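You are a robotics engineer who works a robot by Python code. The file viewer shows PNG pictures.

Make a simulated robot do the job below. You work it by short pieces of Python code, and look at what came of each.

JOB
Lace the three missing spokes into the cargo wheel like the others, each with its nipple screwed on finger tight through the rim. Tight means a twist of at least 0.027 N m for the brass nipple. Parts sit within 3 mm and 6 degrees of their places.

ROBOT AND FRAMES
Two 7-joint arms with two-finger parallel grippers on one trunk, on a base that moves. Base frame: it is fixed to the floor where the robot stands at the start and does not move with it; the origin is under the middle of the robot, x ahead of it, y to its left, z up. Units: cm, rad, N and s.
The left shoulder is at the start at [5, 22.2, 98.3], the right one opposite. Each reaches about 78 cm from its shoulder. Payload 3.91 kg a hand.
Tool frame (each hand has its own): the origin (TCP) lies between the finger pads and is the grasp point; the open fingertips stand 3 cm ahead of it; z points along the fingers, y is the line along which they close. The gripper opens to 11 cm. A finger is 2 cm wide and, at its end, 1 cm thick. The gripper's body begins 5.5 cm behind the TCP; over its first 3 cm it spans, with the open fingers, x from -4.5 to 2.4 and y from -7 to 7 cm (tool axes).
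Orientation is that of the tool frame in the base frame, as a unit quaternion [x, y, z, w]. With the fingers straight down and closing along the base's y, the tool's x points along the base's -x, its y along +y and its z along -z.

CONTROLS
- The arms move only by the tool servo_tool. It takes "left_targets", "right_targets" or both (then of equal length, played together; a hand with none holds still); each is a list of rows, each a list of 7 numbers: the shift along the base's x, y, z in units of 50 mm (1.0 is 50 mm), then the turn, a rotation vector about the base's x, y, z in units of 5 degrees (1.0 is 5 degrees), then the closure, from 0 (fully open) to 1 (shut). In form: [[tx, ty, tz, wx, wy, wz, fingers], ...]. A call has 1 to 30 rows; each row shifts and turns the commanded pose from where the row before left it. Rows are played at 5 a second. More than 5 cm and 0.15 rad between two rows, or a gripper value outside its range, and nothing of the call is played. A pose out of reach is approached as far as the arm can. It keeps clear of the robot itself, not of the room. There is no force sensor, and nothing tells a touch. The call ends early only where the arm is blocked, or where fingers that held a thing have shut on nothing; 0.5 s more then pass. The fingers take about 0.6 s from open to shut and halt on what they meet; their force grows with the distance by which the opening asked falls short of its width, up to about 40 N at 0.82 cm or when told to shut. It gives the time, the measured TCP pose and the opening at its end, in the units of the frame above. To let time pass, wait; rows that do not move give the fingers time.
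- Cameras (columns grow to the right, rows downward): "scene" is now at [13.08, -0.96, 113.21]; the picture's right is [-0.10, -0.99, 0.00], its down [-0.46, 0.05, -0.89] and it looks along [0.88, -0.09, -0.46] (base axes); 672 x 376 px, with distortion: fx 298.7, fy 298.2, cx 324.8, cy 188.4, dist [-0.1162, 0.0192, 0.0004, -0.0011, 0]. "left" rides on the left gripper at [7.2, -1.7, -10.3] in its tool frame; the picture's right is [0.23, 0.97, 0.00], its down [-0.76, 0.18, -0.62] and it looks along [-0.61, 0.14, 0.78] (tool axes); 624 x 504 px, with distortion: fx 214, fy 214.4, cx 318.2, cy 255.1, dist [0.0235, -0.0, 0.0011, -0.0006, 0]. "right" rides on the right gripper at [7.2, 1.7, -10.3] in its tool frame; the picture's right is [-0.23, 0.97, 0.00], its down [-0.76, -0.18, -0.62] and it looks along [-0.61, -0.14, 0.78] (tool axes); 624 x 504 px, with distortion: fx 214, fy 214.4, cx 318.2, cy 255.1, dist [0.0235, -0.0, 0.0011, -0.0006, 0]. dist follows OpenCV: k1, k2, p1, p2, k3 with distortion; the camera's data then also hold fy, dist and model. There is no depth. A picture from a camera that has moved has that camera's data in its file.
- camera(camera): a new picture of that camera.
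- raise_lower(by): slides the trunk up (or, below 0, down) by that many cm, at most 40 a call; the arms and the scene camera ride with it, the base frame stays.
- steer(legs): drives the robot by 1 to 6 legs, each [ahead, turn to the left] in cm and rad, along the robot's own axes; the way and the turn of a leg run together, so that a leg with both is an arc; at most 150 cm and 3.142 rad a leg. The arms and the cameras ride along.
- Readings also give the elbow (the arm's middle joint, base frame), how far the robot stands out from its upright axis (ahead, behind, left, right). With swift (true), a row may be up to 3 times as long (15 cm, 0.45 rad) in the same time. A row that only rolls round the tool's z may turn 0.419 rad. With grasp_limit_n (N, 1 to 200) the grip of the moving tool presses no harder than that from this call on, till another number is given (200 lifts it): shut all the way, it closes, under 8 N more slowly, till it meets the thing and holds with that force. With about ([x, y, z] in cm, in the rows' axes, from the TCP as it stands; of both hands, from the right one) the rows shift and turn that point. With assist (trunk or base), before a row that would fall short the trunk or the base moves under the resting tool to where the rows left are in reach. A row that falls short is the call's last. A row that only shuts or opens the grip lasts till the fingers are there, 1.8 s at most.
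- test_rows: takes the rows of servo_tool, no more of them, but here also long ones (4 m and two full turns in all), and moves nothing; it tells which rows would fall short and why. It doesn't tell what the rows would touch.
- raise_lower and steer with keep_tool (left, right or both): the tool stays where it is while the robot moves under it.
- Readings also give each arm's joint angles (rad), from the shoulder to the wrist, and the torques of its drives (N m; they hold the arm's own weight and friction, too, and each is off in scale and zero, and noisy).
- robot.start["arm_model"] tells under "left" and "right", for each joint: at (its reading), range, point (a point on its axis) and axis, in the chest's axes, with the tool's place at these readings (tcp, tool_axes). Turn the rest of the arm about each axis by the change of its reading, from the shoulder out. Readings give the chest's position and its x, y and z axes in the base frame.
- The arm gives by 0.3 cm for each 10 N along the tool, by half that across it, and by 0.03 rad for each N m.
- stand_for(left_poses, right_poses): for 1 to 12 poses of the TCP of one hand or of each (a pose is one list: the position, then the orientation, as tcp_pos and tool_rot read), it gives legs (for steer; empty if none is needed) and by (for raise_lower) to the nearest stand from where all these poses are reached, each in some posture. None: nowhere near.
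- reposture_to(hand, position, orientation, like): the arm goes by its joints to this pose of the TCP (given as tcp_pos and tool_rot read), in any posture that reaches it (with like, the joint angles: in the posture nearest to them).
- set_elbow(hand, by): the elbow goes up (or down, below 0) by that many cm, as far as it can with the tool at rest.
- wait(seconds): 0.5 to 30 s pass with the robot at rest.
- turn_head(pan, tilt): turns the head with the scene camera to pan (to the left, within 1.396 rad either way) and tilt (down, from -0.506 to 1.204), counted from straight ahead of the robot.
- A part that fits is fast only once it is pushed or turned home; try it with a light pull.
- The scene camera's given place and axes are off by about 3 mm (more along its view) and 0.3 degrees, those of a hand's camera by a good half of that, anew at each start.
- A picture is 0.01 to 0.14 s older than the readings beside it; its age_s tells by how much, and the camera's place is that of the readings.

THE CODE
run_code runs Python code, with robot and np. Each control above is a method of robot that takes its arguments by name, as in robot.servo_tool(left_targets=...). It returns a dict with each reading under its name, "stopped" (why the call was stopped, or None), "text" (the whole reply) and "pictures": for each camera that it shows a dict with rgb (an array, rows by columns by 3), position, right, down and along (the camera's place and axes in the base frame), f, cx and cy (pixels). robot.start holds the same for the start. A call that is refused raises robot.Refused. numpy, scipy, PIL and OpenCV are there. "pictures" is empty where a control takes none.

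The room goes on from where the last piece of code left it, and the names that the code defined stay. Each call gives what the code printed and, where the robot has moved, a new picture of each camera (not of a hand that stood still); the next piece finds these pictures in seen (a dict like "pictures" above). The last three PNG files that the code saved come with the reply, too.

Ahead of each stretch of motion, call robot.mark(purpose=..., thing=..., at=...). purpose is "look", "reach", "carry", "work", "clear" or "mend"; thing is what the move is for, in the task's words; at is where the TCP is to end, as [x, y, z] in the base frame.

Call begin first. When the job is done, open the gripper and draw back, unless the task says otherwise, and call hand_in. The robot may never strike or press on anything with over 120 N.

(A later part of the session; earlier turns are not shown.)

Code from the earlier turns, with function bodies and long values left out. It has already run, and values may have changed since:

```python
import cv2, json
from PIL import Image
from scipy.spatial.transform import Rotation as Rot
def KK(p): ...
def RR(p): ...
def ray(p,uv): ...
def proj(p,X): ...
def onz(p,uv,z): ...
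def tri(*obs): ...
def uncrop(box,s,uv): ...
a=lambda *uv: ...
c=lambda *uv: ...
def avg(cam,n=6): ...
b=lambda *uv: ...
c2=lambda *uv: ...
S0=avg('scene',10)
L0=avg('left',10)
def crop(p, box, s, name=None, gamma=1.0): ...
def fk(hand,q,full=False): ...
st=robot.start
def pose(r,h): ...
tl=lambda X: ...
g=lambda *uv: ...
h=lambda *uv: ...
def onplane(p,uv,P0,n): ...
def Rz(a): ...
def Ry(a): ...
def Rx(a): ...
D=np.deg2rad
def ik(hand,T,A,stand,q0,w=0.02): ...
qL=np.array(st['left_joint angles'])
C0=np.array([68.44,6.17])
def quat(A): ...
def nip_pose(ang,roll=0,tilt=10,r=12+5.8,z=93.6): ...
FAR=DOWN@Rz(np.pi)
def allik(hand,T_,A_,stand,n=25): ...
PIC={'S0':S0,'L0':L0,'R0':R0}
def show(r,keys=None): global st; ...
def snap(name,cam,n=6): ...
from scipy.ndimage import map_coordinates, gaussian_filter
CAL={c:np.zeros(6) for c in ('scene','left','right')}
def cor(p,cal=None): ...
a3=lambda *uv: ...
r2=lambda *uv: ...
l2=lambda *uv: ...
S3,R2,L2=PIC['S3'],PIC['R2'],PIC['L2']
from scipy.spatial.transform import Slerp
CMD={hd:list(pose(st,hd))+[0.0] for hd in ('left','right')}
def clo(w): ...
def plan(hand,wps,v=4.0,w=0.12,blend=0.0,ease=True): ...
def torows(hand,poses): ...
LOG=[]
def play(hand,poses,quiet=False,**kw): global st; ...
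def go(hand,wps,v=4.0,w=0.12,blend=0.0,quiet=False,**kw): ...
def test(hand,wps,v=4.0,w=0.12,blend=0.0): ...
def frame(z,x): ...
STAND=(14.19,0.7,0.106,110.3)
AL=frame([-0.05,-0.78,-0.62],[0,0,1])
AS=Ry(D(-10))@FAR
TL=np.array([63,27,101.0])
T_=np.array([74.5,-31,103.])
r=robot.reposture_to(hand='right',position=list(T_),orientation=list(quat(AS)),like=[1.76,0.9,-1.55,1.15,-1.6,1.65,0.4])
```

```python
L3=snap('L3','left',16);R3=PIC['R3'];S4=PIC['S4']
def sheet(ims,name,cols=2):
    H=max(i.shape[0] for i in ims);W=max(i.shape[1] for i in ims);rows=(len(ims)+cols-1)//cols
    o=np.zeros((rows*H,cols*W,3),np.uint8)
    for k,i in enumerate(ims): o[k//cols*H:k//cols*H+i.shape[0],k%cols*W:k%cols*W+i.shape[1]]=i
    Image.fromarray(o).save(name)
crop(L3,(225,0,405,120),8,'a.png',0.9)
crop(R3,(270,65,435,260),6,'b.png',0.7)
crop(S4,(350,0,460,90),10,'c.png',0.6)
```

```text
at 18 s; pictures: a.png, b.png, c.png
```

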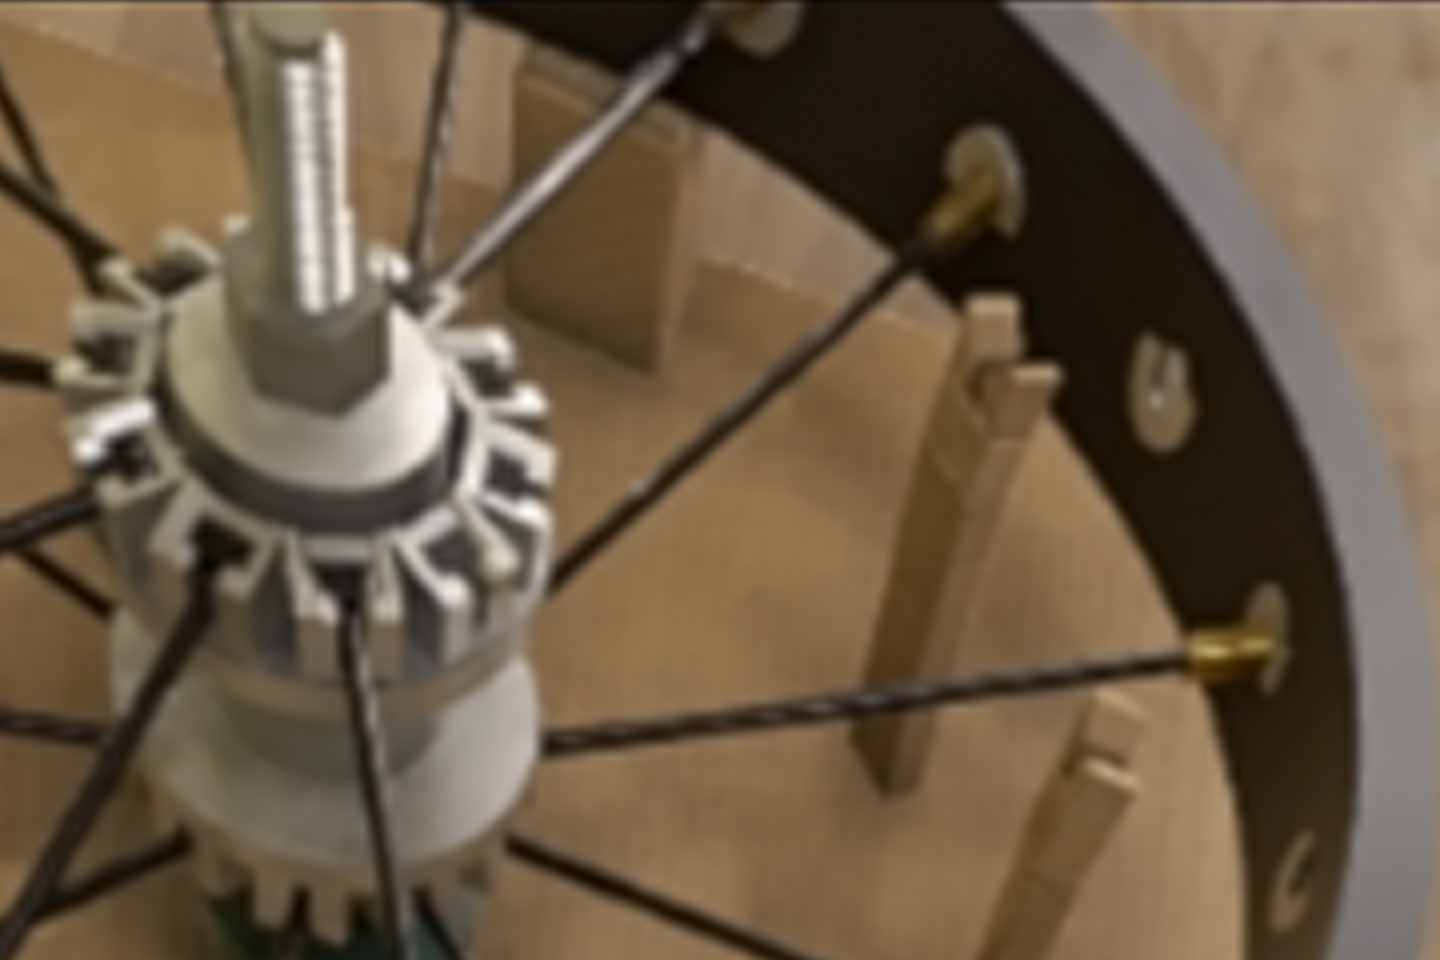

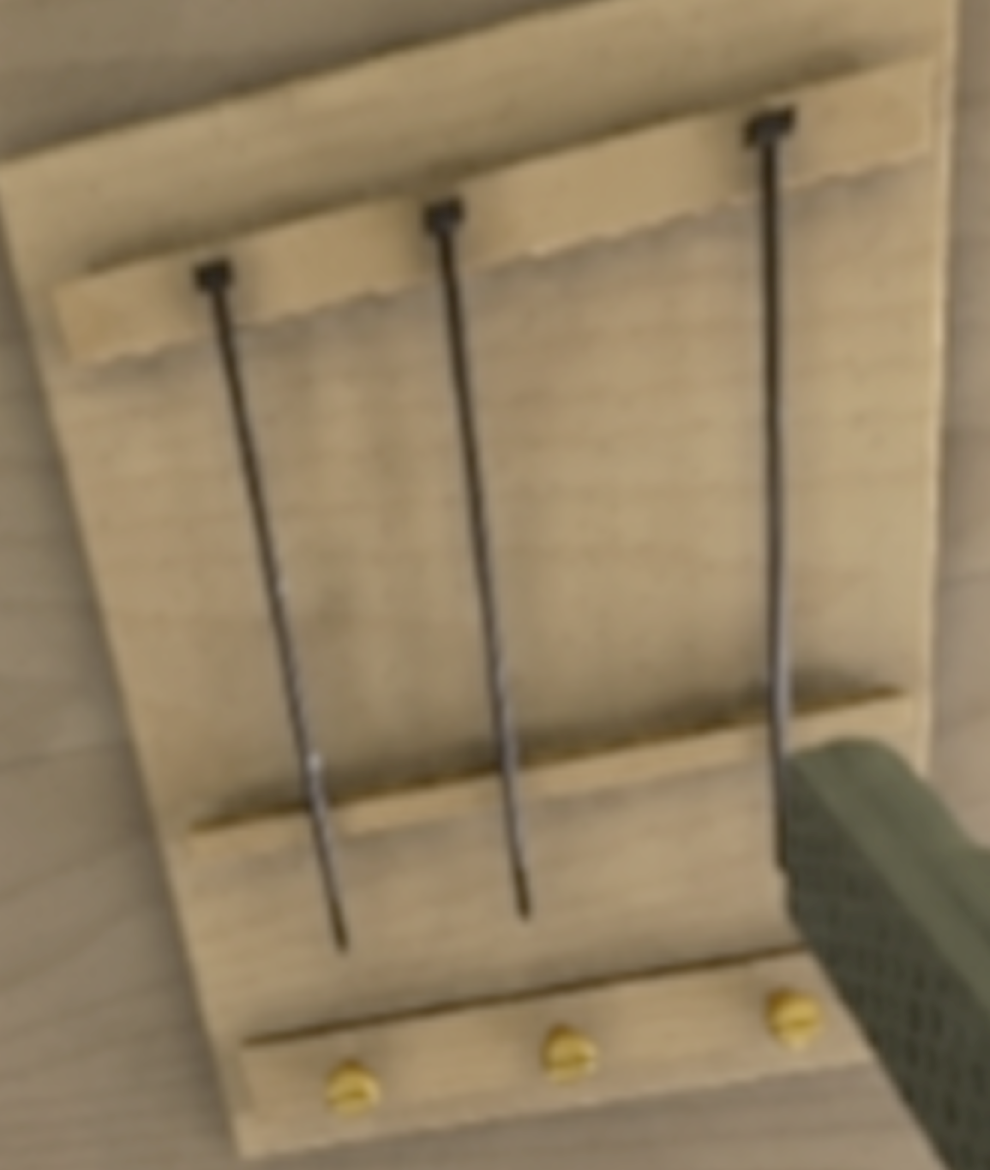

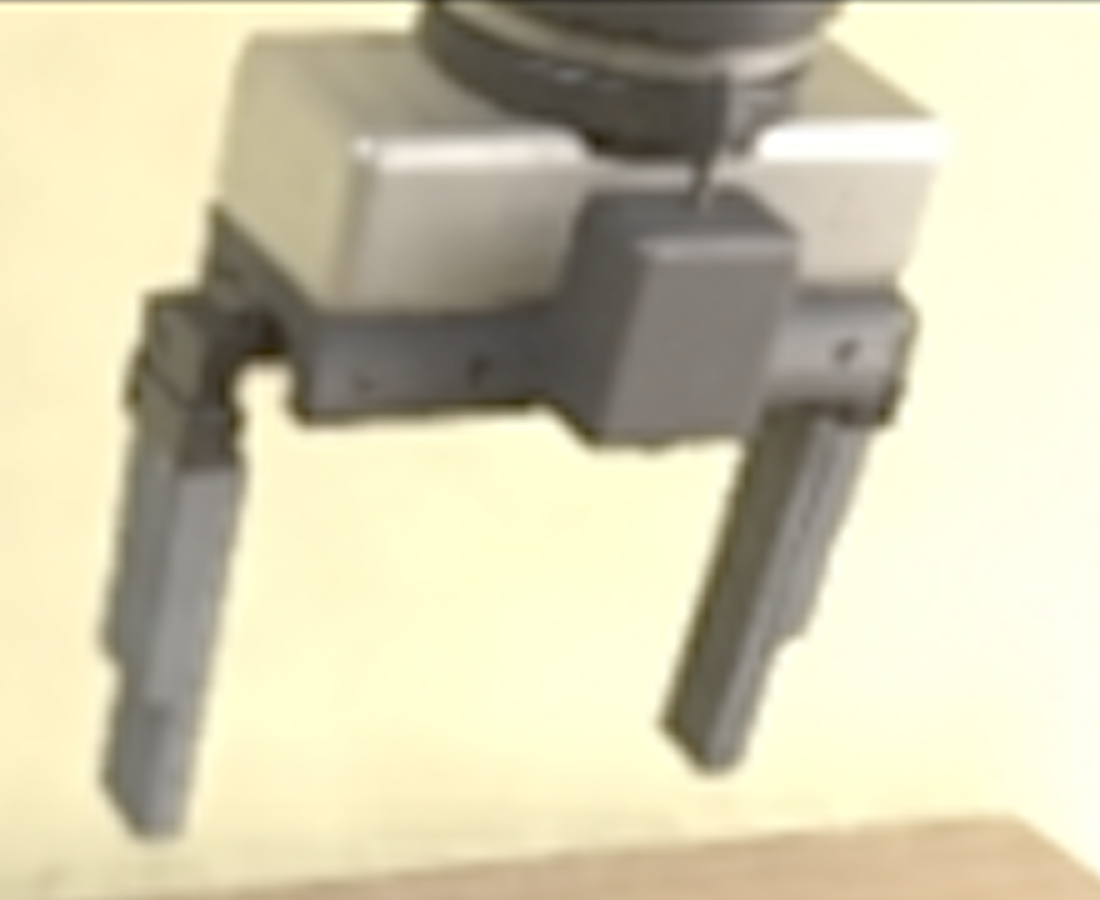

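```python
def orth(M):
    u,s,vt=np.linalg.svd(M); return u@vt
RN={'right':orth(np.array([[-0.2278,0.9737,0],[-0.7614,-0.1781,-0.6233],[-0.6069,-0.142,0.782]])),'left':orth(np.array([[0.2278,0.9737,0],[-0.7614,0.1781,-0.6233],[-0.6069,0.142,0.782]]))}
CN={'right':np.array([7.22,1.68,-10.3]),'left':np.array([7.22,-1.68,-10.3])}
def rv(v): return cv2.Rodrigues(np.array(v,float))[0]
def prior(p):
    if 'prior' not in p:
        if p['cam']=='scene': p['prior']=(p['position'].copy(),RR(p).T)
        else:
            A_=orth(0.7*RR(p).T@RN[p['cam']]+0.3*p['tcp'][1]); p['prior']=(0.5*(p['tcp'][0]+p['position']-A_@CN[p['cam']]),A_)
    return p['prior']
def tool(p,d=None):
    d=p.get('d',np.zeros(6)) if d is None else d
    T_,A_=prior(p); return T_+d[:3], rv(d[3:])@A_
def mkcam(p,T_,A_,cal=None):
    cm=p['cam']; k=(cal or CAL)[cm]; q={x:p[x] for x in ('f','fy','cx','cy','dist','rgb','cam')}
    c_,R_=(np.zeros(3),np.eye(3)) if cm=='scene' else (CN[cm],RN[cm])
    q['position']=T_+A_@(c_+k[:3]); q['right'],q['down'],q['along']=rv(k[3:])@R_@A_.T; return q
def cam(p,d=None,cal=None):
    if isinstance(p,str): p=PIC[p]
    return mkcam(p,*tool(p,d),cal)
def toolcam(p,cal=None):
    if isinstance(p,str): p=PIC[p]
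    return mkcam(p,np.zeros(3),np.eye(3),cal)
W=dict(cx=68.45,cy=6.15,ph=177.9,zt=94.8,st=0.17,zb=91.8,sb=0.17,ri=14.1,ro=15.4,z1=94.8,z0=91.6,
       xs=2.4,zs=-6.4,y1=2.5,y2=4.5,fx=0.95,fz=2.97,eb=0.0)
def er(a): a=D(np.asarray(a,float)); return np.stack([np.cos(a),np.sin(a),0*a],-1)
def wp(a,r,z,w=None):
    w=w or W; return np.array([w['cx'],w['cy'],0])+er(a)*np.asarray(r,float)[...,None]+np.array([0,0,1.])*np.asarray(z,float)[...,None]
def spk(k,r,w=None):
    w=w or W; k=np.asarray(k); r=np.asarray(r,float)
    z=np.where(k%2==0,w['zt']-w['st']*(r-8),w['zb']+w['sb']*(r-8)); return wp(w['ph']+18*k,r,z,w)
def rimp(e,a,w=None):
    w=w or W; e=np.asarray(e)
    return wp(a,np.where(e%2==0,w['ri'],w['ro']),np.where(e<2,w['z1'],w['z0']),w)
def gray(p):
    if 'g' not in p: p['g']=p['rgb'].astype(float)@[.5,.4,.1]
    return p['g']
def samp(p,uv,ch=None):
    im=gray(p) if ch is None else p['rgb'][...,ch].astype(float)
    return map_coordinates(im,[uv[...,1],uv[...,0]],order=1,mode='nearest')
def ridge(p,uv,t,hw=3.5,srch=2.0,wood=True):
    t=t/np.linalg.norm(t); n=np.array([-t[1],t[0]]); H,Wd=p['rgb'].shape[:2]
    if not(6<uv[0]<Wd-7 and 6<uv[1]<H-7): return None
    s=np.arange(-hw-srch,hw+srch+.01,.25); G=uv+s[:,None,None]*n+np.linspace(-1.5,1.5,4)[None,:,None]*t
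    v=samp(p,G).mean(1); m=np.abs(s)<=srch; i=np.where(m)[0][np.argmin(gaussian_filter(v,3)[m])]
    k=np.abs(s-s[i])<=hw; sv=s[k];vv=v[k]; l,r_=vv[:2].mean(),vv[-2:].mean()
    if abs(l-r_)>0.16*max(l,r_) or vv.min()>0.75*min(l,r_): return None
    if wood:
        e=G[k][[0,-1],1]; 
        if np.any(samp(p,e,0)<1.25*samp(p,e,2)) or min(l,r_)<35: return None
    dk=1-vv/np.linspace(l,r_,len(vv)); dk=np.clip(dk-0.2*dk.max(),0,0.5*dk.max())
    return uv+n*(dk@sv/dk.sum()),n
def edge(p,uv,t,srch=2.0,minc=8):
    t=t/np.linalg.norm(t); n=np.array([-t[1],t[0]]); H,Wd=p['rgb'].shape[:2]
    if not(6<uv[0]<Wd-7 and 6<uv[1]<H-7): return None
    s=np.arange(-srch-2,srch+2.01,.25); v=samp(p,uv+s[:,None,None]*n+np.linspace(-1.5,1.5,4)[None,:,None]*t).mean(1)
    gr=np.gradient(gaussian_filter(v,2),s); m=np.abs(s)<=srch; i=np.where(m)[0][np.argmax(np.abs(gr[m]))]
    if abs(gr[i])<minc or abs(s[i])>srch-.1: return None
    k=np.abs(s-s[i])<=1.5; ww=np.clip(gr[k]/gr[i]-.4,0,None)
    return uv+n*(ww@s[k]/ww.sum()),n*np.sign(gr[i])
def free(p,X):
    """not hidden by own gripper"""
    if p['cam']=='scene': return True
    T_,A_=tool(p); x=A_.T@(X-T_); c_=CN[p['cam']]; d=x-c_
    if d[2]<1 or d[0]/d[2]<-0.95: return False
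    wd=p.get('w',11)/2
    for z in np.linspace(-5.5,3.2,14):
        y=c_+d*(z-c_[2])/d[2]
        if abs(y[0])<1.5 and wd-.4<abs(y[1])<wd+1.9: return False
    return True
MISS={0,2,18}
def extract(name,srch=2.0):
    p=PIC[name]; q=cam(p); o=[];e_=[]
    for k in range(20):
        if k in MISS: continue
        for r_ in np.arange(3.5,12.6,1.0):
            X=spk(k,r_)
            if (X-q['position'])@q['along']<3 or not free(p,X): continue
            u=proj(q,X); t=proj(q,spk(k,r_+.2))-u
            px=np.linalg.norm(proj(q,X+0.13*np.cross(er(W['ph']+18*k),(X-q['position'])/np.linalg.norm(X-q['position'])))-u)
            z=ridge(p,u,t,hw=2.2+1.3*px,srch=srch)
            if z: o.append([k,r_,*z[0],*z[1]])
    for e in range(4):
        for an in np.arange(0,360,7.5):
            X=rimp(e,an); v_=q['position']-X
            if -v_@q['along']<3 or not free(p,X): continue
            fc=v_@er(an)/np.linalg.norm(v_)
            if e==2 and fc>-0.25 or e==3 and fc<0.25: continue
            u=proj(q,X); z=edge(p,u,proj(q,rimp(e,an+.5))-u,srch)
            if z: e_.append([e,an,*z[0],*z[1]])
    p['so']=np.array(o).reshape(-1,6); p['eo']=np.array(e_).reshape(-1,6)
PTS={};POBS={}
def addpt(nm,*obs):
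    for k,uv in obs: POBS.setdefault(k,{})[nm]=np.array(uv,float)
    if nm not in PTS: PTS[nm]=tri(*[(cam(k),POBS[k][nm]) for k in POBS if nm in POBS[k]])[0]
def picres(name,d,cal,w,pts):
    p=PIC[name]; q=cam(p,d,cal); out=[]
    so,eo=p.get('so',np.zeros((0,6))),p.get('eo',np.zeros((0,6)))
    if len(so)>1: out.append(((proj(q,spk(so[:,0],so[:,1],w))-so[:,2:4])*so[:,4:6]).sum(1)/0.25)
    if len(eo)>1: out.append((((proj(q,rimp(eo[:,0],eo[:,1],w))-eo[:,2:4])*eo[:,4:6]).sum(1)+w['eb'])/0.3)
    if name in POBS:
        ks=list(POBS[name]); out.append((proj(q,[pts[k] for k in ks])-np.array([POBS[name][k] for k in ks])).ravel()/0.4)
    o=np.concatenate(out) if out else np.zeros(0)
    o=np.sign(o)*np.sqrt(4*np.log1p(o*o/4))
    return np.r_[o,d[:3]/(0.07 if p['cam']=='scene' else 0.045),d[3:]/0.0012]
TOOLOBS={}
def calres(cal,w):
    out=[cal['scene']/[.3,.3,.4,.005,.005,.005]]
    for hd in ('left','right'):
        out.append(cal[hd]/[.17,.17,.2,.003,.003,.003])
        if hd in TOOLOBS:
            q=toolcam(PIC['L0' if hd=='left' else 'R0'],cal)
            for fn,uv,sg in TOOLOBS[hd]: out.append((proj(q,fn(w))-uv)/sg)
    out.append([(w['fz']-2.97)/.03,(w['fx']-.95)/.1,w['eb']/.3])
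    return np.concatenate(out)
def BA(names=None,it=6):
    global W
    names=names or list(PIC); wk=list(W); pk=list(PTS); cs=['scene','left','right']
    x=np.r_[np.concatenate([CAL[c_] for c_ in cs]),[W[k] for k in wk],np.ravel([PTS[k] for k in pk]),np.ravel([PIC[n].get('d',np.zeros(6)) for n in names])]
    n0=18+len(wk); n1=n0+3*len(pk)
    def un(x): return {c_:x[6*i:6*i+6] for i,c_ in enumerate(cs)},dict(zip(wk,x[18:n0])),dict(zip(pk,x[n0:n1].reshape(-1,3)))
    for _ in range(it):
        H=np.eye(len(x))*1e-3;gv=np.zeros(len(x));cost=0
        blocks=[(lambda x:calres(*un(x)[:2]),list(range(n0)))]
        for j,n in enumerate(names):
            ci=cs.index(PIC[n]['cam']); idx=list(range(6*ci,6*ci+6))+list(range(18,n0))+[n0+3*pk.index(k)+m for k in POBS.get(n,{}) for m in range(3)]+list(range(n1+6*j,n1+6*j+6))
            blocks.append((lambda x,n=n,j=j:picres(n,x[n1+6*j:n1+6*j+6],*un(x)),idx))
        for fn,idx in blocks:
            r0=fn(x);J=np.zeros((len(r0),len(idx)))
            for m,i in enumerate(idx):
                y=x.copy();y[i]+=1e-6;J[:,m]=(fn(y)-r0)/1e-6
            H[np.ix_(idx,idx)]+=J.T@J;gv[idx]+=J.T@r0;cost+=r0@r0
        x=x-0.7*np.linalg.solve(H,gv)
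    cal,w,pts=un(x); CAL.update(cal); W.update(w); PTS.update(pts)
    for j,n in enumerate(names): PIC[n]['d']=x[n1+6*j:n1+6*j+6]
    sd=np.sqrt(np.diag(np.linalg.inv(H)))
    print('cost',round(cost),{k:(round(float(W[k]),3),round(float(s),3)) for k,s in zip(wk,sd[18:n0])})
    for i,c_ in enumerate(cs): print(c_,CAL[c_][:3],np.rad2deg(CAL[c_][3:]),'sd',sd[6*i:6*i+3])
def over(name,box,s,curves=(),pts=(),gamma=.7,q=None,wheel=True):
    p=PIC[name] if isinstance(name,str) else name; q=q or cam(p); im=np.ascontiguousarray(crop(p,box,s,None,gamma)); b0=np.array([int(box[0]),int(box[1])])
    f=lambda X:((np.atleast_2d(proj(q,X))-b0+.5)*s-.5)
    cs=list(curves)
    if wheel: cs+=[spk(np.full(12,k),np.linspace(2,14,12)) for k in range(20)]+[rimp(np.full(121,e),np.arange(121)*3.) for e in range(4)]
    for c_ in cs: cv2.polylines(im,[np.round(np.clip(f(c_),-3e3,5e3)*16).astype(np.int32)],False,(0,255,0),1,cv2.LINE_AA,4)
    for X in pts: cv2.circle(im,tuple(int(v) for v in np.round(f(X)[0])),3,(255,0,0),-1)
    return im
def zoom(p,uv,h_=10,s=16,gamma=.7,grid=True):
    p=PIC[p] if isinstance(p,str) else p
    x0,y0=int(round(uv[0]))-h_,int(round(uv[1]))-h_
    im=np.ascontiguousarray(crop(p,(x0,y0,x0+2*h_+1,y0+2*h_+1),s,None,gamma))
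    c_=(np.array(uv)-[x0,y0]+.5)*s-.5
    if grid: cv2.drawMarker(im,(int(round(c_[0])),int(round(c_[1]))),(255,0,0),cv2.MARKER_CROSS,9,1)
    cv2.putText(im,'%.1f,%.1f'%tuple(uv),(3,14),0,.5,(0,255,255),1); return im
cand={'right':[(162,333.7),(222,324.7),(389,300),(470.5,288.5),(239.3,225.7),(250.3,245.7),(400.3,190.3),(400.3,216.3)],
      'left':[(164,286.3),(247.5,298),(416.3,322.5),(477,332.3),(235,188.5),(235.5,214),(398.7,224),(387,244.5)]}
sheet([zoom('R2',u,13,12) for u in cand['right']],'a.png',4)
sheet([zoom('L3',u,13,12) for u in cand['left']],'b.png',4)
```

```text
at 18 s; pictures: a.png, b.png
```

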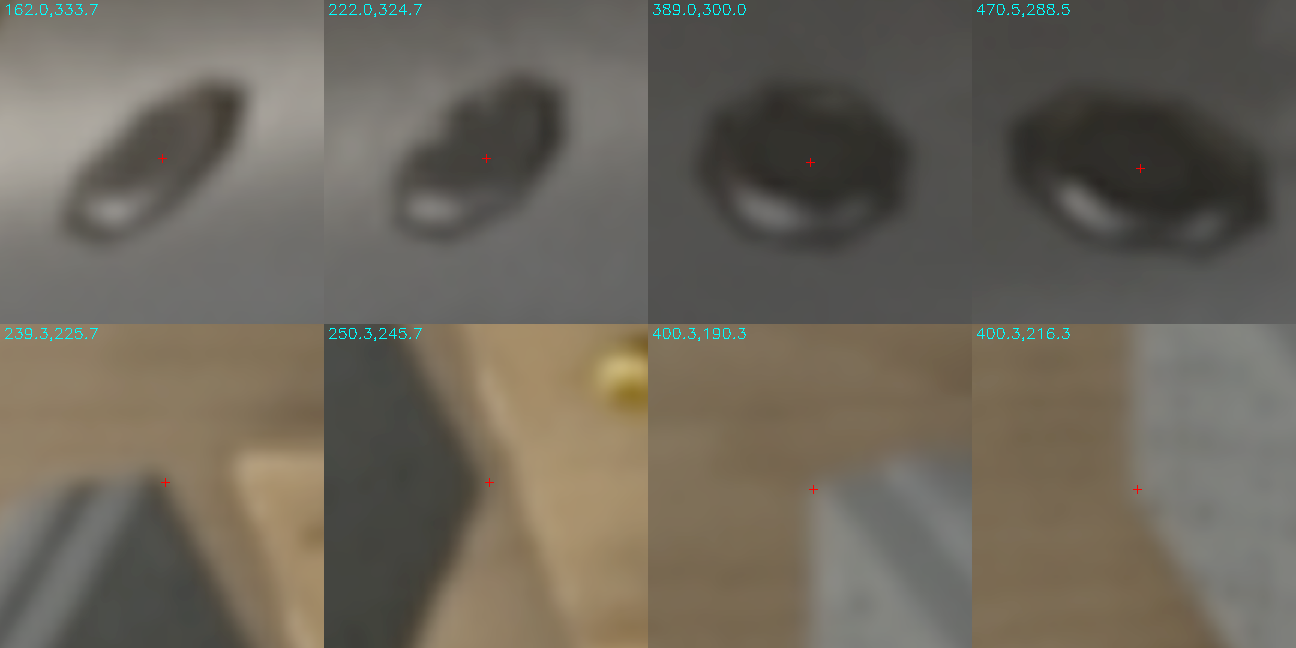

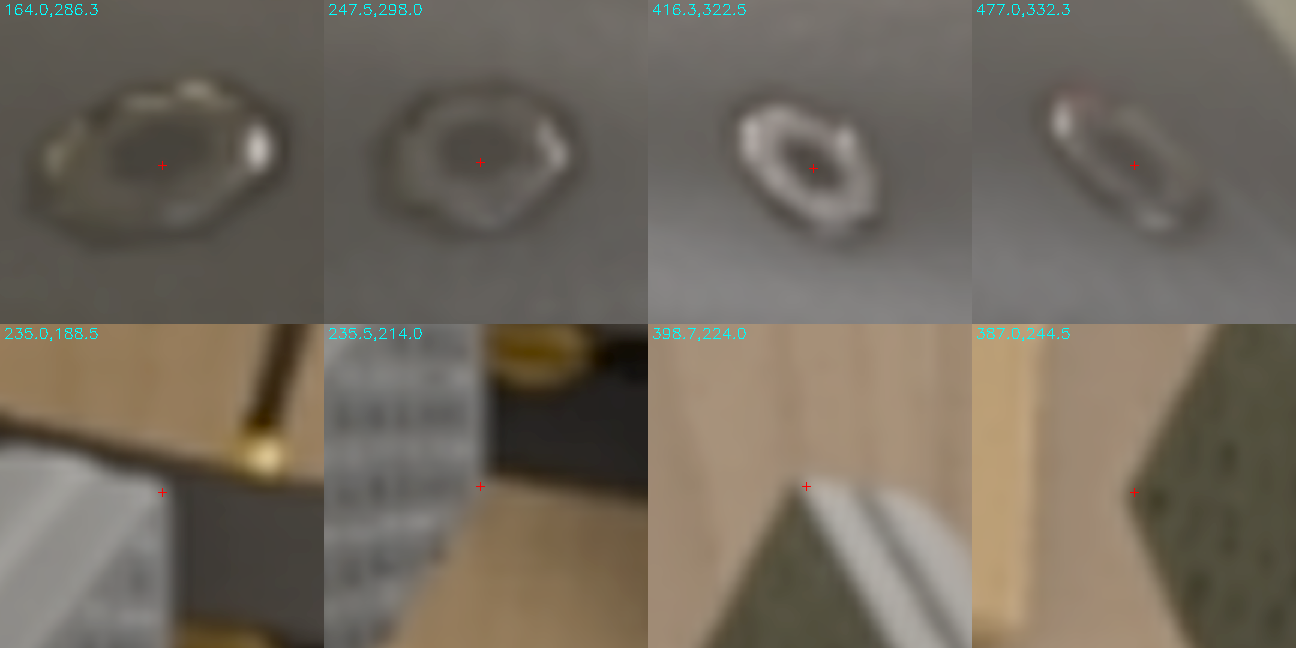

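```python
W['fw']=5.515
def tobs(us):
    fs=[lambda w:[w['xs'],-w['y2'],w['zs']],lambda w:[w['xs'],-w['y1'],w['zs']],lambda w:[w['xs'],w['y1'],w['zs']],lambda w:[w['xs'],w['y2'],w['zs']],
        lambda w:[w['fx'],-w['fw'],w['fz']],lambda w:[-w['fx'],-w['fw'],w['fz']],lambda w:[w['fx'],w['fw'],w['fz']],lambda w:[-w['fx'],w['fw'],w['fz']]]
    return [(f,np.array(u),s) for f,u,s in zip(fs,us,[.5]*4+[.3]*4)]
TOOLOBS['right']=tobs([(161.3,333.9),(221.4,324.6),(388.5,300.2),(470.3,288.7),(238.6,225.2),(249.9,245.8),(400.0,190.0),(400.0,215.8)])
TOOLOBS['left']=tobs([(163.6,286.1),(247.1,297.8),(415.8,322.7),(476.5,332.0),(235.7,188.5),(235.8,213.7),(397.9,223.7),(386.5,244.3)])
r3=lambda *uv:uncrop((270,65),6,uv); l3=lambda *uv:uncrop((225,0),8,uv)
addpt('nA',('S0',b(449,326)),('L0',c2(697,370)),('R3',r3(352,1090)))
addpt('nB',('S0',b(619,324)),('L0',c2(468,324)),('R3',r3(569,1055)))
addpt('nC',('S0',b(780,324)),('L0',c2(227,280)),('R3',r3(795,1020)))
addpt('hA',('S0',b(266,141)),('R3',r3(213,275)))
addpt('hB',('S0',b(381,140)),('R3',r3(443,217)))
addpt('hC',('S0',b(531,138)),('R3',r3(769,127)))
addpt('tA',('S0',b(413,290)),('R3',r3(343,948)))
addpt('tB',('S0',b(543,288)),('L0',c2(538,437)),('R3',r3(525,916)))
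addpt('tC',('S0',b(715,286)),('L0',c2(295,395)))
addpt('axle',('S3',a3(597,192)),('R2',r2(818,912)),('L2',l2(617,787)),('L3',l3(290,18)))
addpt('n196',('S3',a3(858,727)),('R2',r2(758,176)),('S0',a(730,409)),('L0',c(497,338)))
addpt('n232',('S3',a3(1156,498)),('R2',r2(238,486)),('S0',a(971,330)))
addpt('n160',('S3',a3(428,812)),('S0',a(428,420)),('L0',c(773,402)))
addpt('bR',('S0',a(1135,590)),('L0',c(152,103)),('R2',r2(18,70)))
import time; t0=time.time()
BA(it=5); print(time.time()-t0)
for k,v in PTS.items(): print(k,v)
W['cx'],W['cy']=PTS['axle'][:2]
Image.fromarray(over('L3',(60,0,420,240),4)).save('a.png')
Image.fromarray(over('S3',(90,100,310,255),6)).save('b.png')
```

```text
cost 24 {'cx': (68.45, 31.623), 'cy': (6.15, 31.623), 'ph': (177.9, 31.623), 'zt': (94.8, 31.623), 'st': (0.17, 31.623), 'zb': (91.8, 31.623), 'sb': (0.17, 31.623), 'ri': (14.1, 31.623), 'ro': (15.4, 31.623), 'z1': (94.8, 31.623), 'z0': (91.6, 31.623), 'xs': (2.252, 0.045), 'zs': (-6.359, 0.069), 'y1': (2.532, 0.033), 'y2': (4.614, 0.058), 'fx': (0.92, 0.01), 'fz': (2.966, 0.029), 'eb': (0.0, 0.3), 'fw': (5.547, 0.04)}
scene [0.118 0.02  0.423] [ 0.056 -0.051 -0.029] sd [0.142 0.182 0.153]
left [-0.072 -0.012  0.085] [ 0.139 -0.073 -0.001] sd [0.06  0.03  0.092]
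right [0.021 0.036 0.07 ] [ 0.014  0.071 -0.032] sd [0.061 0.032 0.092]
0.5801386833190918
nA [ 67.324 -30.195  88.562]
nB [ 67.159 -35.014  88.516]
nC [ 66.998 -39.787  88.514]
hA [ 82.62  -31.013  88.433]
hB [ 82.503 -34.883  88.414]
hC [ 82.415 -40.048  88.4  ]
tA [ 70.544 -30.674  88.295]
tB [ 70.443 -34.537  88.319]
tC [ 70.72  -40.038  88.028]
axle [69.007  6.088 98.784]
n196 [54.567  2.014 92.757]
n232 [59.705 -5.859 92.886]
n160 [54.777 11.257 92.851]
bR [ 51.642 -10.144  87.327]
at 18 s; pictures: a.png, b.png
```

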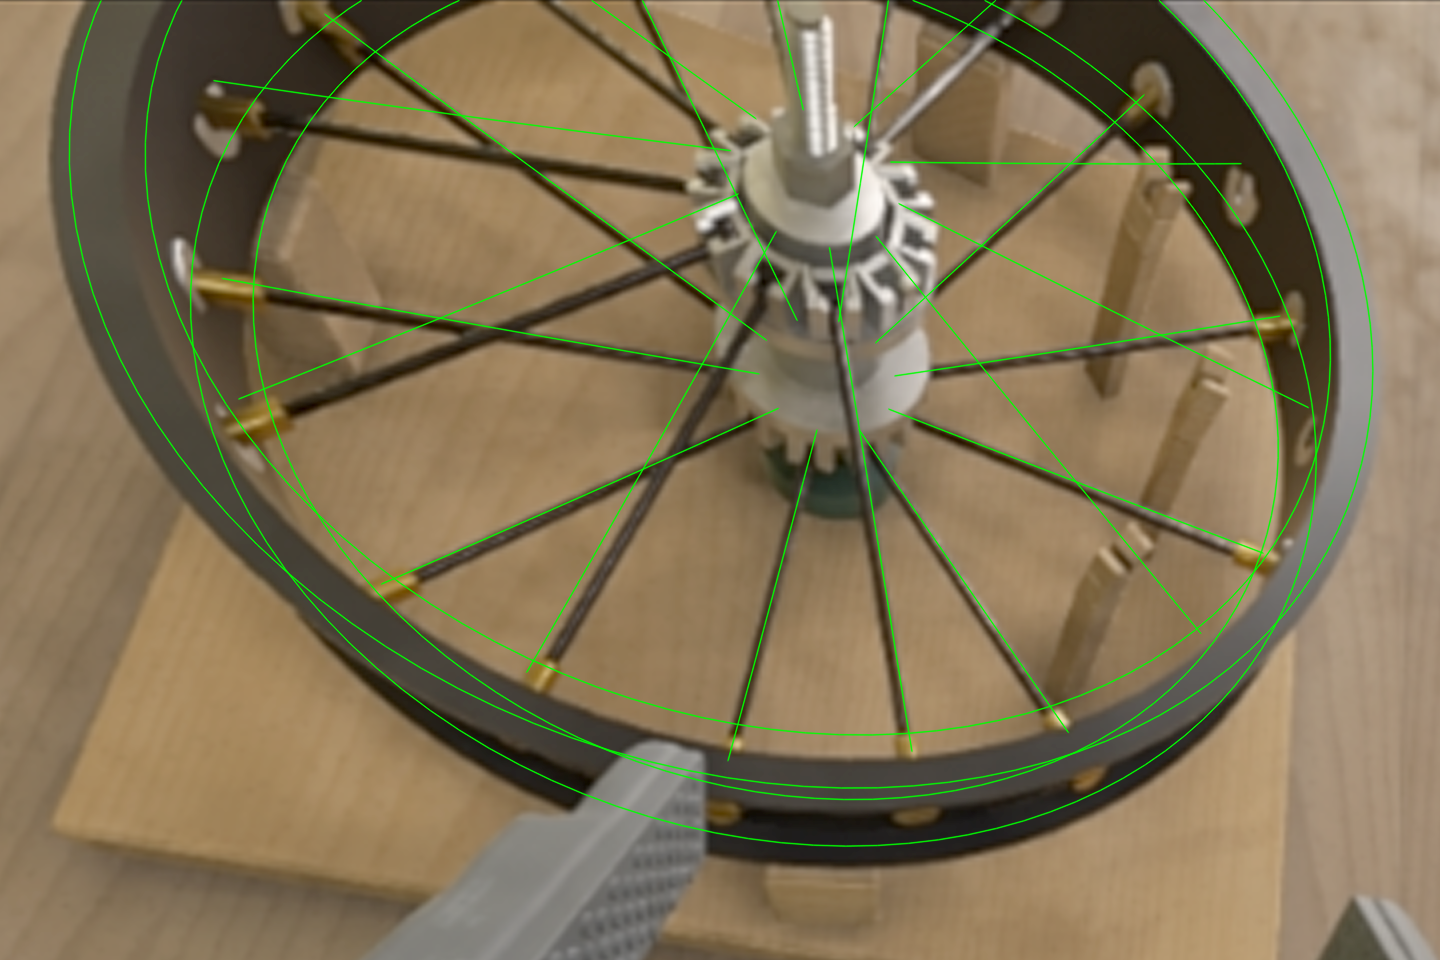

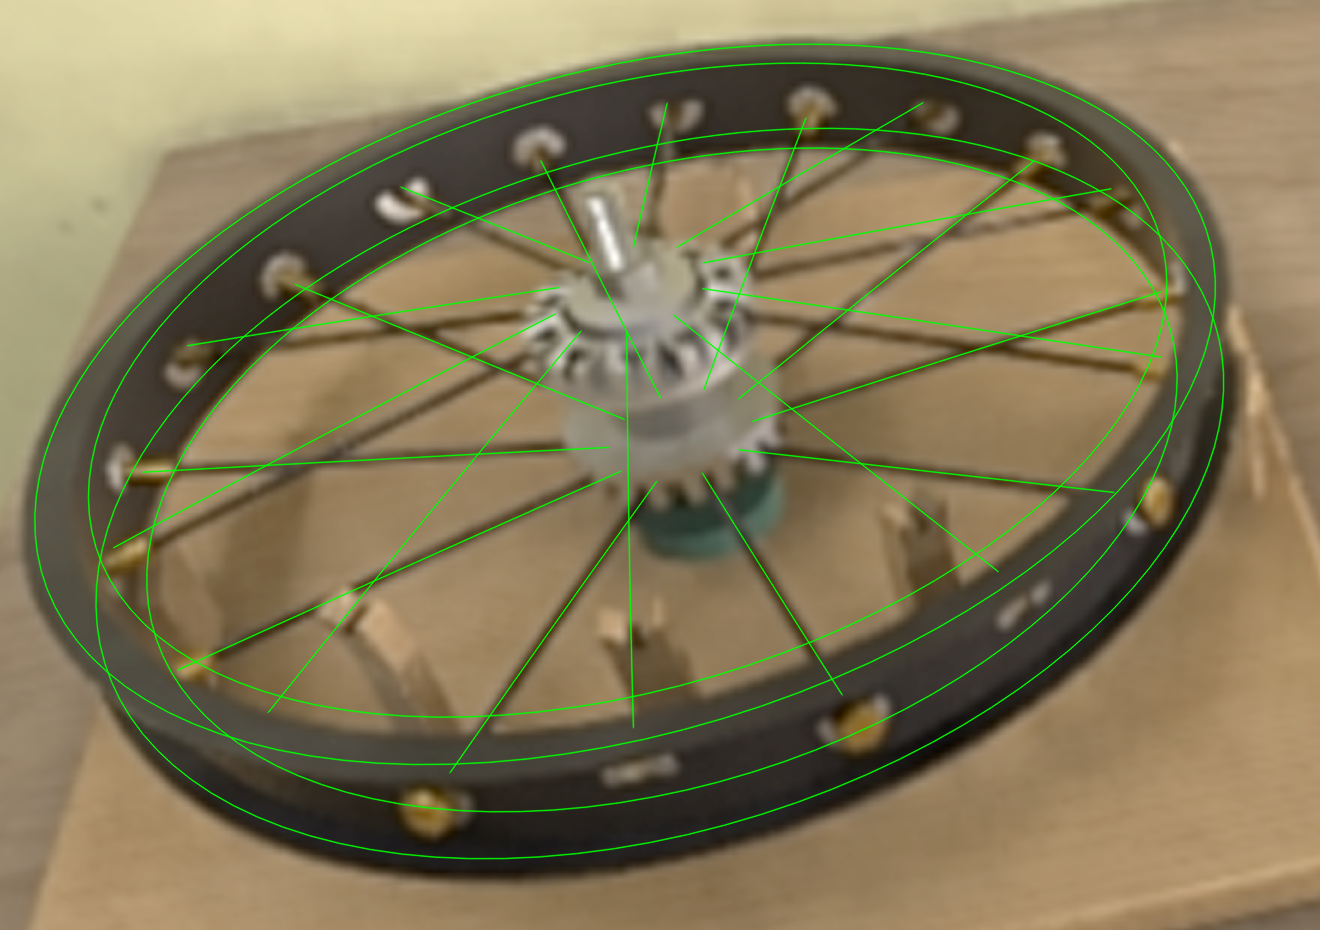

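```python
W.update(zt=94.1,st=0.13,zb=91.72,sb=0.15,ri=14.5,ro=15.8,z1=94.6,z0=91.2,ph=178.2)
for sr in (2.5,1.8,1.2):
    for n in PIC: extract(n,sr)
    BA(it=6)
for k,v in PTS.items(): print(k,v)
for n in PIC: print(n,len(PIC[n]['so']),len(PIC[n]['eo']),PIC[n]['d'][:3],np.rad2deg(PIC[n]['d'][3:]),np.std(picres(n,PIC[n]['d'],CAL,W,PTS)).round(2))
Image.fromarray(over('L3',(60,0,420,240),4)).save('a.png')
Image.fromarray(over('S3',(90,100,310,255),6)).save('b.png')
Image.fromarray(over('R2',(440,105,624,305),6)).save('c.png')
```

```text
cost 1804 {'cx': (69.029, 0.029), 'cy': (6.154, 0.028), 'ph': (177.804, 0.048), 'zt': (94.07, 0.059), 'st': (0.149, 0.001), 'zb': (91.689, 0.057), 'sb': (0.149, 0.001), 'ri': (14.518, 0.014), 'ro': (15.791, 0.016), 'z1': (94.657, 0.059), 'z0': (91.131, 0.058), 'xs': (2.24, 0.035), 'zs': (-6.357, 0.054), 'y1': (2.532, 0.021), 'y2': (4.613, 0.037), 'fx': (0.92, 0.009), 'fz': (2.972, 0.027), 'eb': (-0.093, 0.026), 'fw': (5.547, 0.027)}
scene [ 0.036 -0.085  0.421] [ 0.212 -0.087  0.131] sd [0.055 0.059 0.076]
left [-0.097 -0.021  0.082] [ 0.037 -0.138  0.027] sd [0.038 0.017 0.064]
right [0.01  0.029 0.067] [-0.042  0.047  0.002] sd [0.039 0.018 0.064]
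cost 1319 {'cx': (69.033, 0.029), 'cy': (6.154, 0.028), 'ph': (177.81, 0.048), 'zt': (94.082, 0.059), 'st': (0.148, 0.001), 'zb': (91.703, 0.057), 'sb': (0.149, 0.001), 'ri': (14.522, 0.015), 'ro': (15.792, 0.016), 'z1': (94.677, 0.059), 'z0': (91.142, 0.058), 'xs': (2.243, 0.035), 'zs': (-6.364, 0.054), 'y1': (2.535, 0.021), 'y2': (4.62, 0.037), 'fx': (0.921, 0.009), 'fz': (2.973, 0.027), 'eb': (-0.111, 0.025), 'fw': (5.553, 0.027)}
scene [ 0.044 -0.091  0.424] [ 0.202 -0.075  0.139] sd [0.055 0.059 0.076]
left [-0.086 -0.024  0.07 ] [ 0.048 -0.142  0.033] sd [0.038 0.017 0.064]
right [0.021 0.032 0.056] [-0.026  0.049 -0.002] sd [0.039 0.019 0.064]
cost 1664 {'cx': (69.03, 0.029), 'cy': (6.153, 0.028), 'ph': (177.818, 0.048), 'zt': (94.069, 0.059), 'st': (0.149, 0.001), 'zb': (91.688, 0.057), 'sb': (0.149, 0.001), 'ri': (14.525, 0.015), 'ro': (15.789, 0.016), 'z1': (94.661, 0.059), 'z0': (91.132, 0.058), 'xs': (2.241, 0.035), 'zs': (-6.358, 0.054), 'y1': (2.532, 0.021), 'y2': (4.613, 0.037), 'fx': (0.92, 0.009), 'fz': (2.972, 0.027), 'eb': (-0.072, 0.024), 'fw': (5.547, 0.027)}
scene [ 0.045 -0.109  0.42 ] [ 0.234 -0.079  0.146] sd [0.055 0.059 0.076]
left [-0.096 -0.021  0.08 ] [ 0.037 -0.142  0.037] sd [0.038 0.017 0.064]
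right [0.011 0.03  0.066] [-0.041  0.048  0.002] sd [0.039 0.019 0.064]
nA [ 67.344 -30.186  88.53 ]
nB [ 67.185 -35.005  88.493]
nC [ 67.029 -39.775  88.503]
hA [ 82.645 -31.004  88.403]
hB [ 82.528 -34.876  88.398]
hC [ 82.438 -40.037  88.402]
tA [ 70.576 -30.669  88.292]
tB [ 70.467 -34.525  88.292]
tC [ 70.632 -39.915  88.092]
axle [68.98   6.093 98.804]
n196 [54.512  2.043 92.724]
n232 [59.678 -5.818 92.845]
n160 [54.705 11.292 92.839]
bR [ 51.591 -10.14   87.322]
S0 47 130 [-0.084 -0.005 -0.025] [ 0.03  -0.046 -0.006] 1.22
L0 41 46 [-0.005  0.     0.021] [-0.058  0.027  0.005] 0.76
R0 0 0 [0. 0. 0.] [0. 0. 0.] 0.0
S1 89 118 [-0.005  0.023  0.03 ] [-0.026  0.019 -0.014] 1.1
L1 101 81 [ 0.007  0.026 -0.013] [-0.005  0.053  0.033] 0.96
R1 0 8 [0.001 0.011 0.017] [ 0.029 -0.013  0.014] 0.34
S2 100 115 [ 0.035  0.008 -0.008] [-0.017  0.028 -0.002] 0.79
L2 144 83 [ 0.037 -0.001 -0.003] [ 0.034 -0.022  0.001] 0.86
R2 31 17 [-0.027 -0.031 -0.013] [-0.041  0.001  0.042] 0.7
S3 89 117 [ 0.029 -0.022 -0.004] [0.008 0.007 0.009] 0.83
L3 99 66 [-0.025 -0.012  0.019] [ 0.043  0.022 -0.043] 0.8
R3 36 19 [ 0.009  0.011 -0.02 ] [ 0.015 -0.006 -0.033] 0.82
S4 92 116 [ 0.029 -0.016 -0.013] [0.001 0.003 0.012] 0.9
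at 18 s; pictures: a.png, b.png, c.png
```

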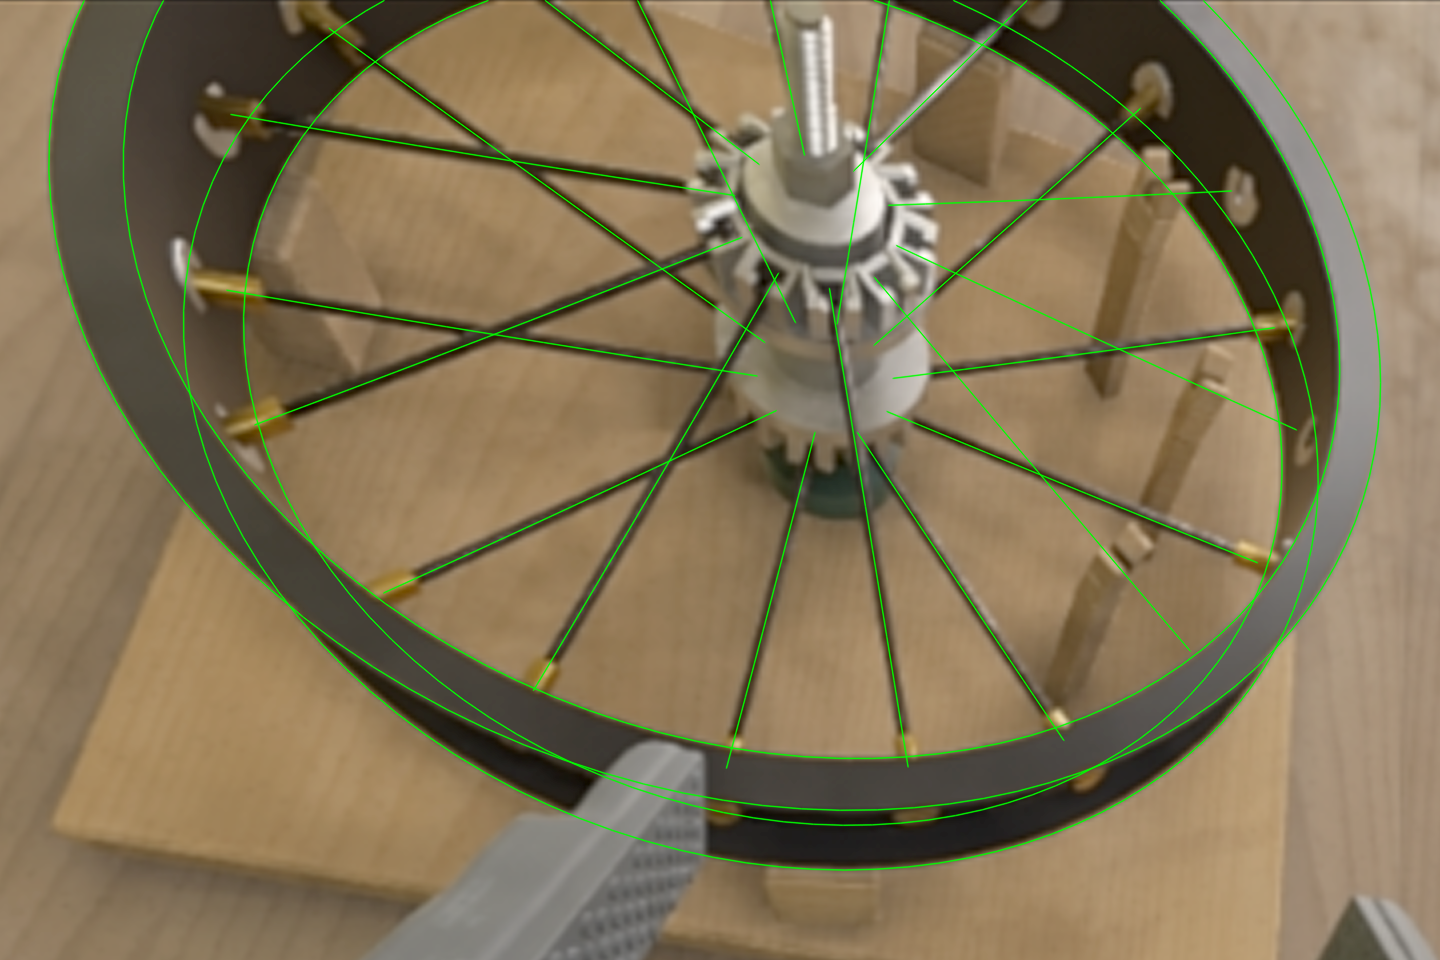

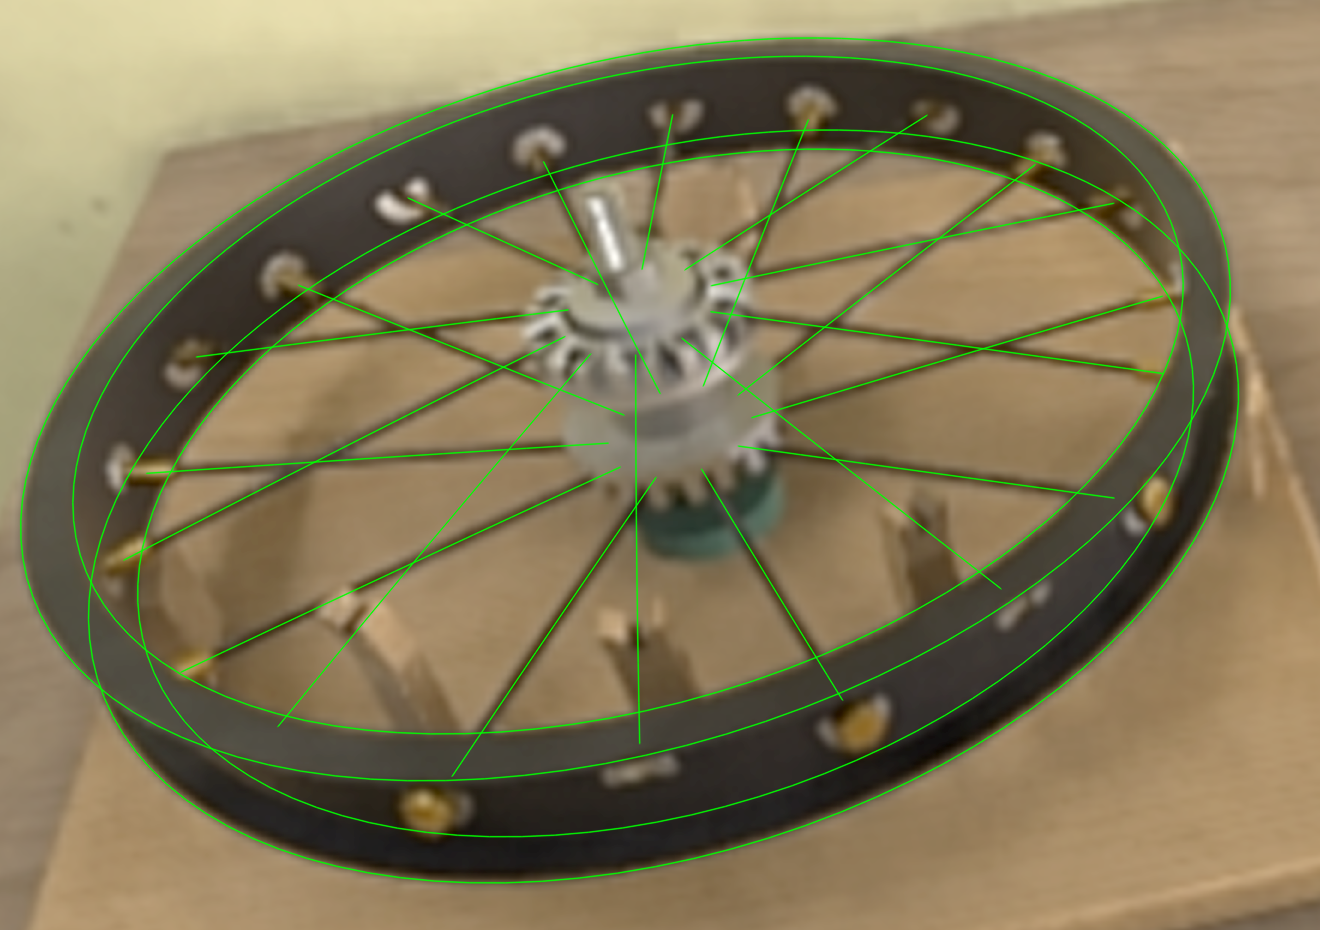

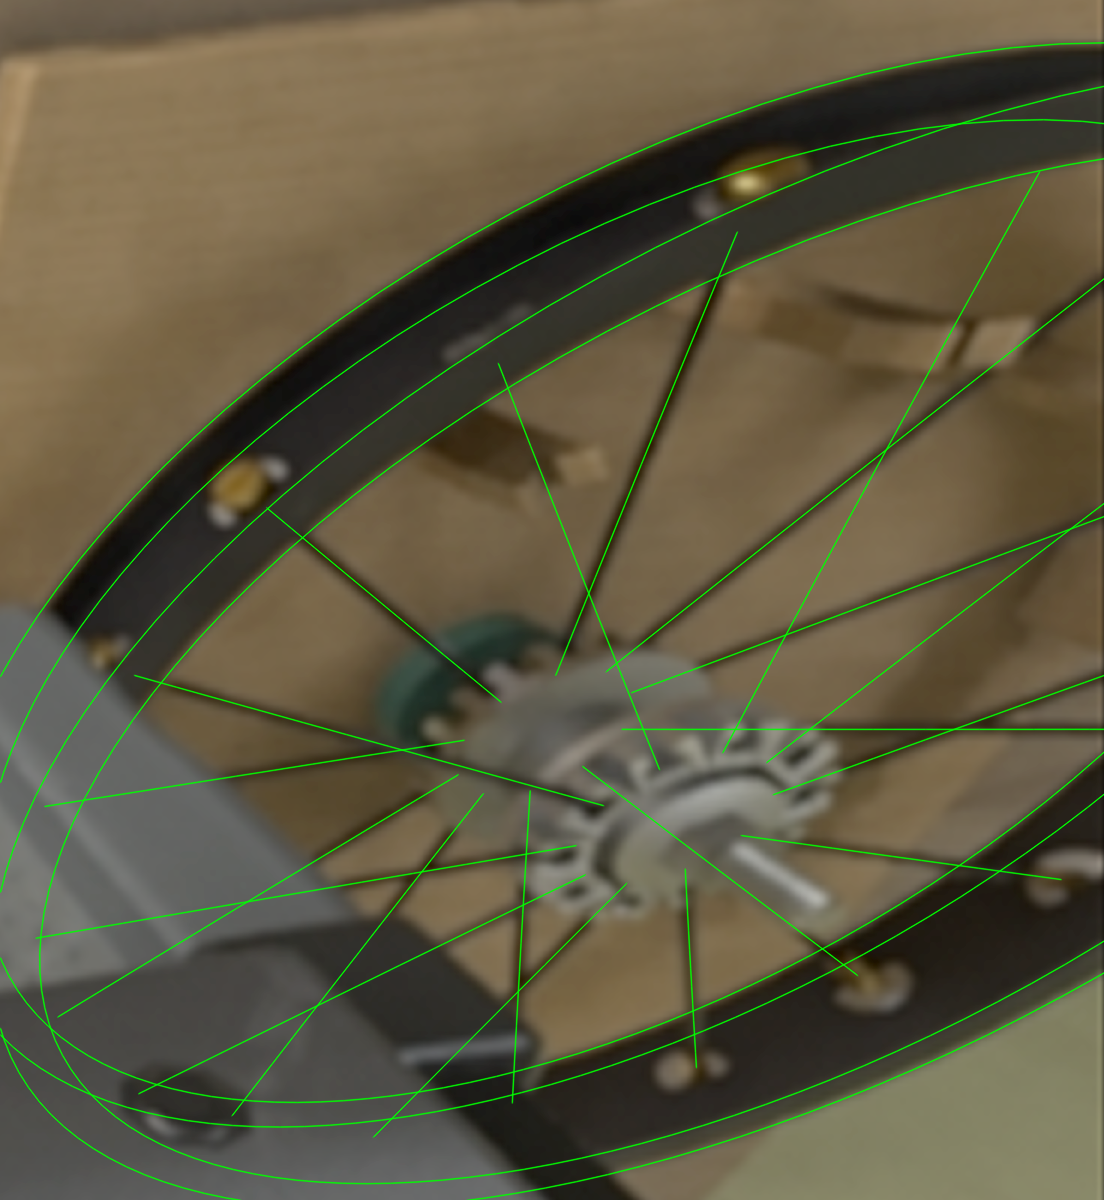

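```python
def rect(name,O,ex,ey,hx,hy,s=100,gamma=.8,grid=0.5,q=None):
    p=PIC[name] if isinstance(name,str) else name; q=q or cam(p)
    xs=np.arange(-hx*s,hx*s+1)/s; ys=np.arange(-hy*s,hy*s+1)/s
    X=np.array(O)+xs[None,:,None]*np.array(ex)-ys[:,None,None]*np.array(ey)
    uv=proj(q,X.reshape(-1,3)).reshape(len(ys),len(xs),2).astype(np.float32)
    im=cv2.remap(p['rgb'],uv[...,0],uv[...,1],cv2.INTER_CUBIC); im=(255*(im/255.)**gamma).astype(np.uint8)
    if grid:
        for i in np.arange(-int(hx/grid),int(hx/grid)+1):
            for j in np.arange(-int(hy/grid),int(hy/grid)+1):
                cv2.circle(im,(int(round((hx+i*grid)*s)),int(round((hy+j*grid)*s))),2 if (i==0 or j==0) else 1,(255,0,0) if (i==0 or j==0) else (0,255,0),-1)
    return im
e1=er(W['ph']-72);e2=er(W['ph']+18)
sheet([rect(n,wp(0,0,z),e1,e2,3.3,3.3,80) for n,z in [('L3',95.4),('L3',95.6),('L3',95.8),('R2',95.6),('R3',95.6),('S3',95.6)]],'a.png',3)
sheet([rect('L3',spk(k,12.5),er(W['ph']+18*k),[0,0,1],3,1.6,110) for k in (2,0,1,10)],'b.png',2)
l4=lambda *uv:uncrop((150,0),4,uv)
print('V142',tri((cam('S3'),a3(345,612)),(cam('L2'),l2(974,510)),(cam('L3'),l4(765,553))))
print('V178',tri((cam('S3'),a3(632,630)),(cam('L2'),l2(768,332)),(cam('R2'),r2(960,340))))
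print('tray top corner',tri((cam('S0'),b(908,415)),(cam('L0'),c2(100,135))),tri((cam('S0'),b(355,425)),(cam('R3'),r3(243,1160))))
print('rail corner',tri((cam('S0'),b(280,262)),(cam('R3'),r3(198,858))),tri((cam('S0'),b(180,160)),(cam('R3'),r3(72,365))))
print('nip block corner',tri((cam('S0'),b(345,355)),(cam('R3'),r3(240,1050))))
print('table',tri((cam('S0'),(60,281)),(cam('L0'),(458.5,186)),(cam('L2'),(447,109.5))))
```

```text
V142 (array([60.235, 13.057, 94.158]), [array([ 0.6, -0. ]), array([0.3, 0.2]), array([0.3, 0. ])])
V178 (array([57.945,  6.58 , 93.845]), [array([ 0.3, -0.2]), array([ 0.3, -0.1]), array([-0.1,  0.2])])
tray top corner (array([ 64.976, -42.859,  86.631]), [array([-0.,  0.]), array([-0.1, -0. ])]) (array([ 65.252, -26.986,  86.892]), [array([0.2, 0. ]), array([-0.2, -0.1])])
rail corner (array([ 73.147, -27.969,  88.137]), [array([0.7, 0.1]), array([-1.3, -0.3])]) (array([ 82.061, -28.088,  88.001]), [array([0.6, 0.2]), array([-1.4, -0.4])])
nip block corner (array([ 68.342, -27.816,  87.449]), [array([-0.2, -0. ]), array([0.3, 0.1])])
table (array([42.599, 31.196, 85.501]), [array([-1. ,  0.2]), array([-0.2,  0.4]), array([-0.4, -0.2])])
at 18 s; pictures: a.png, b.png
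```

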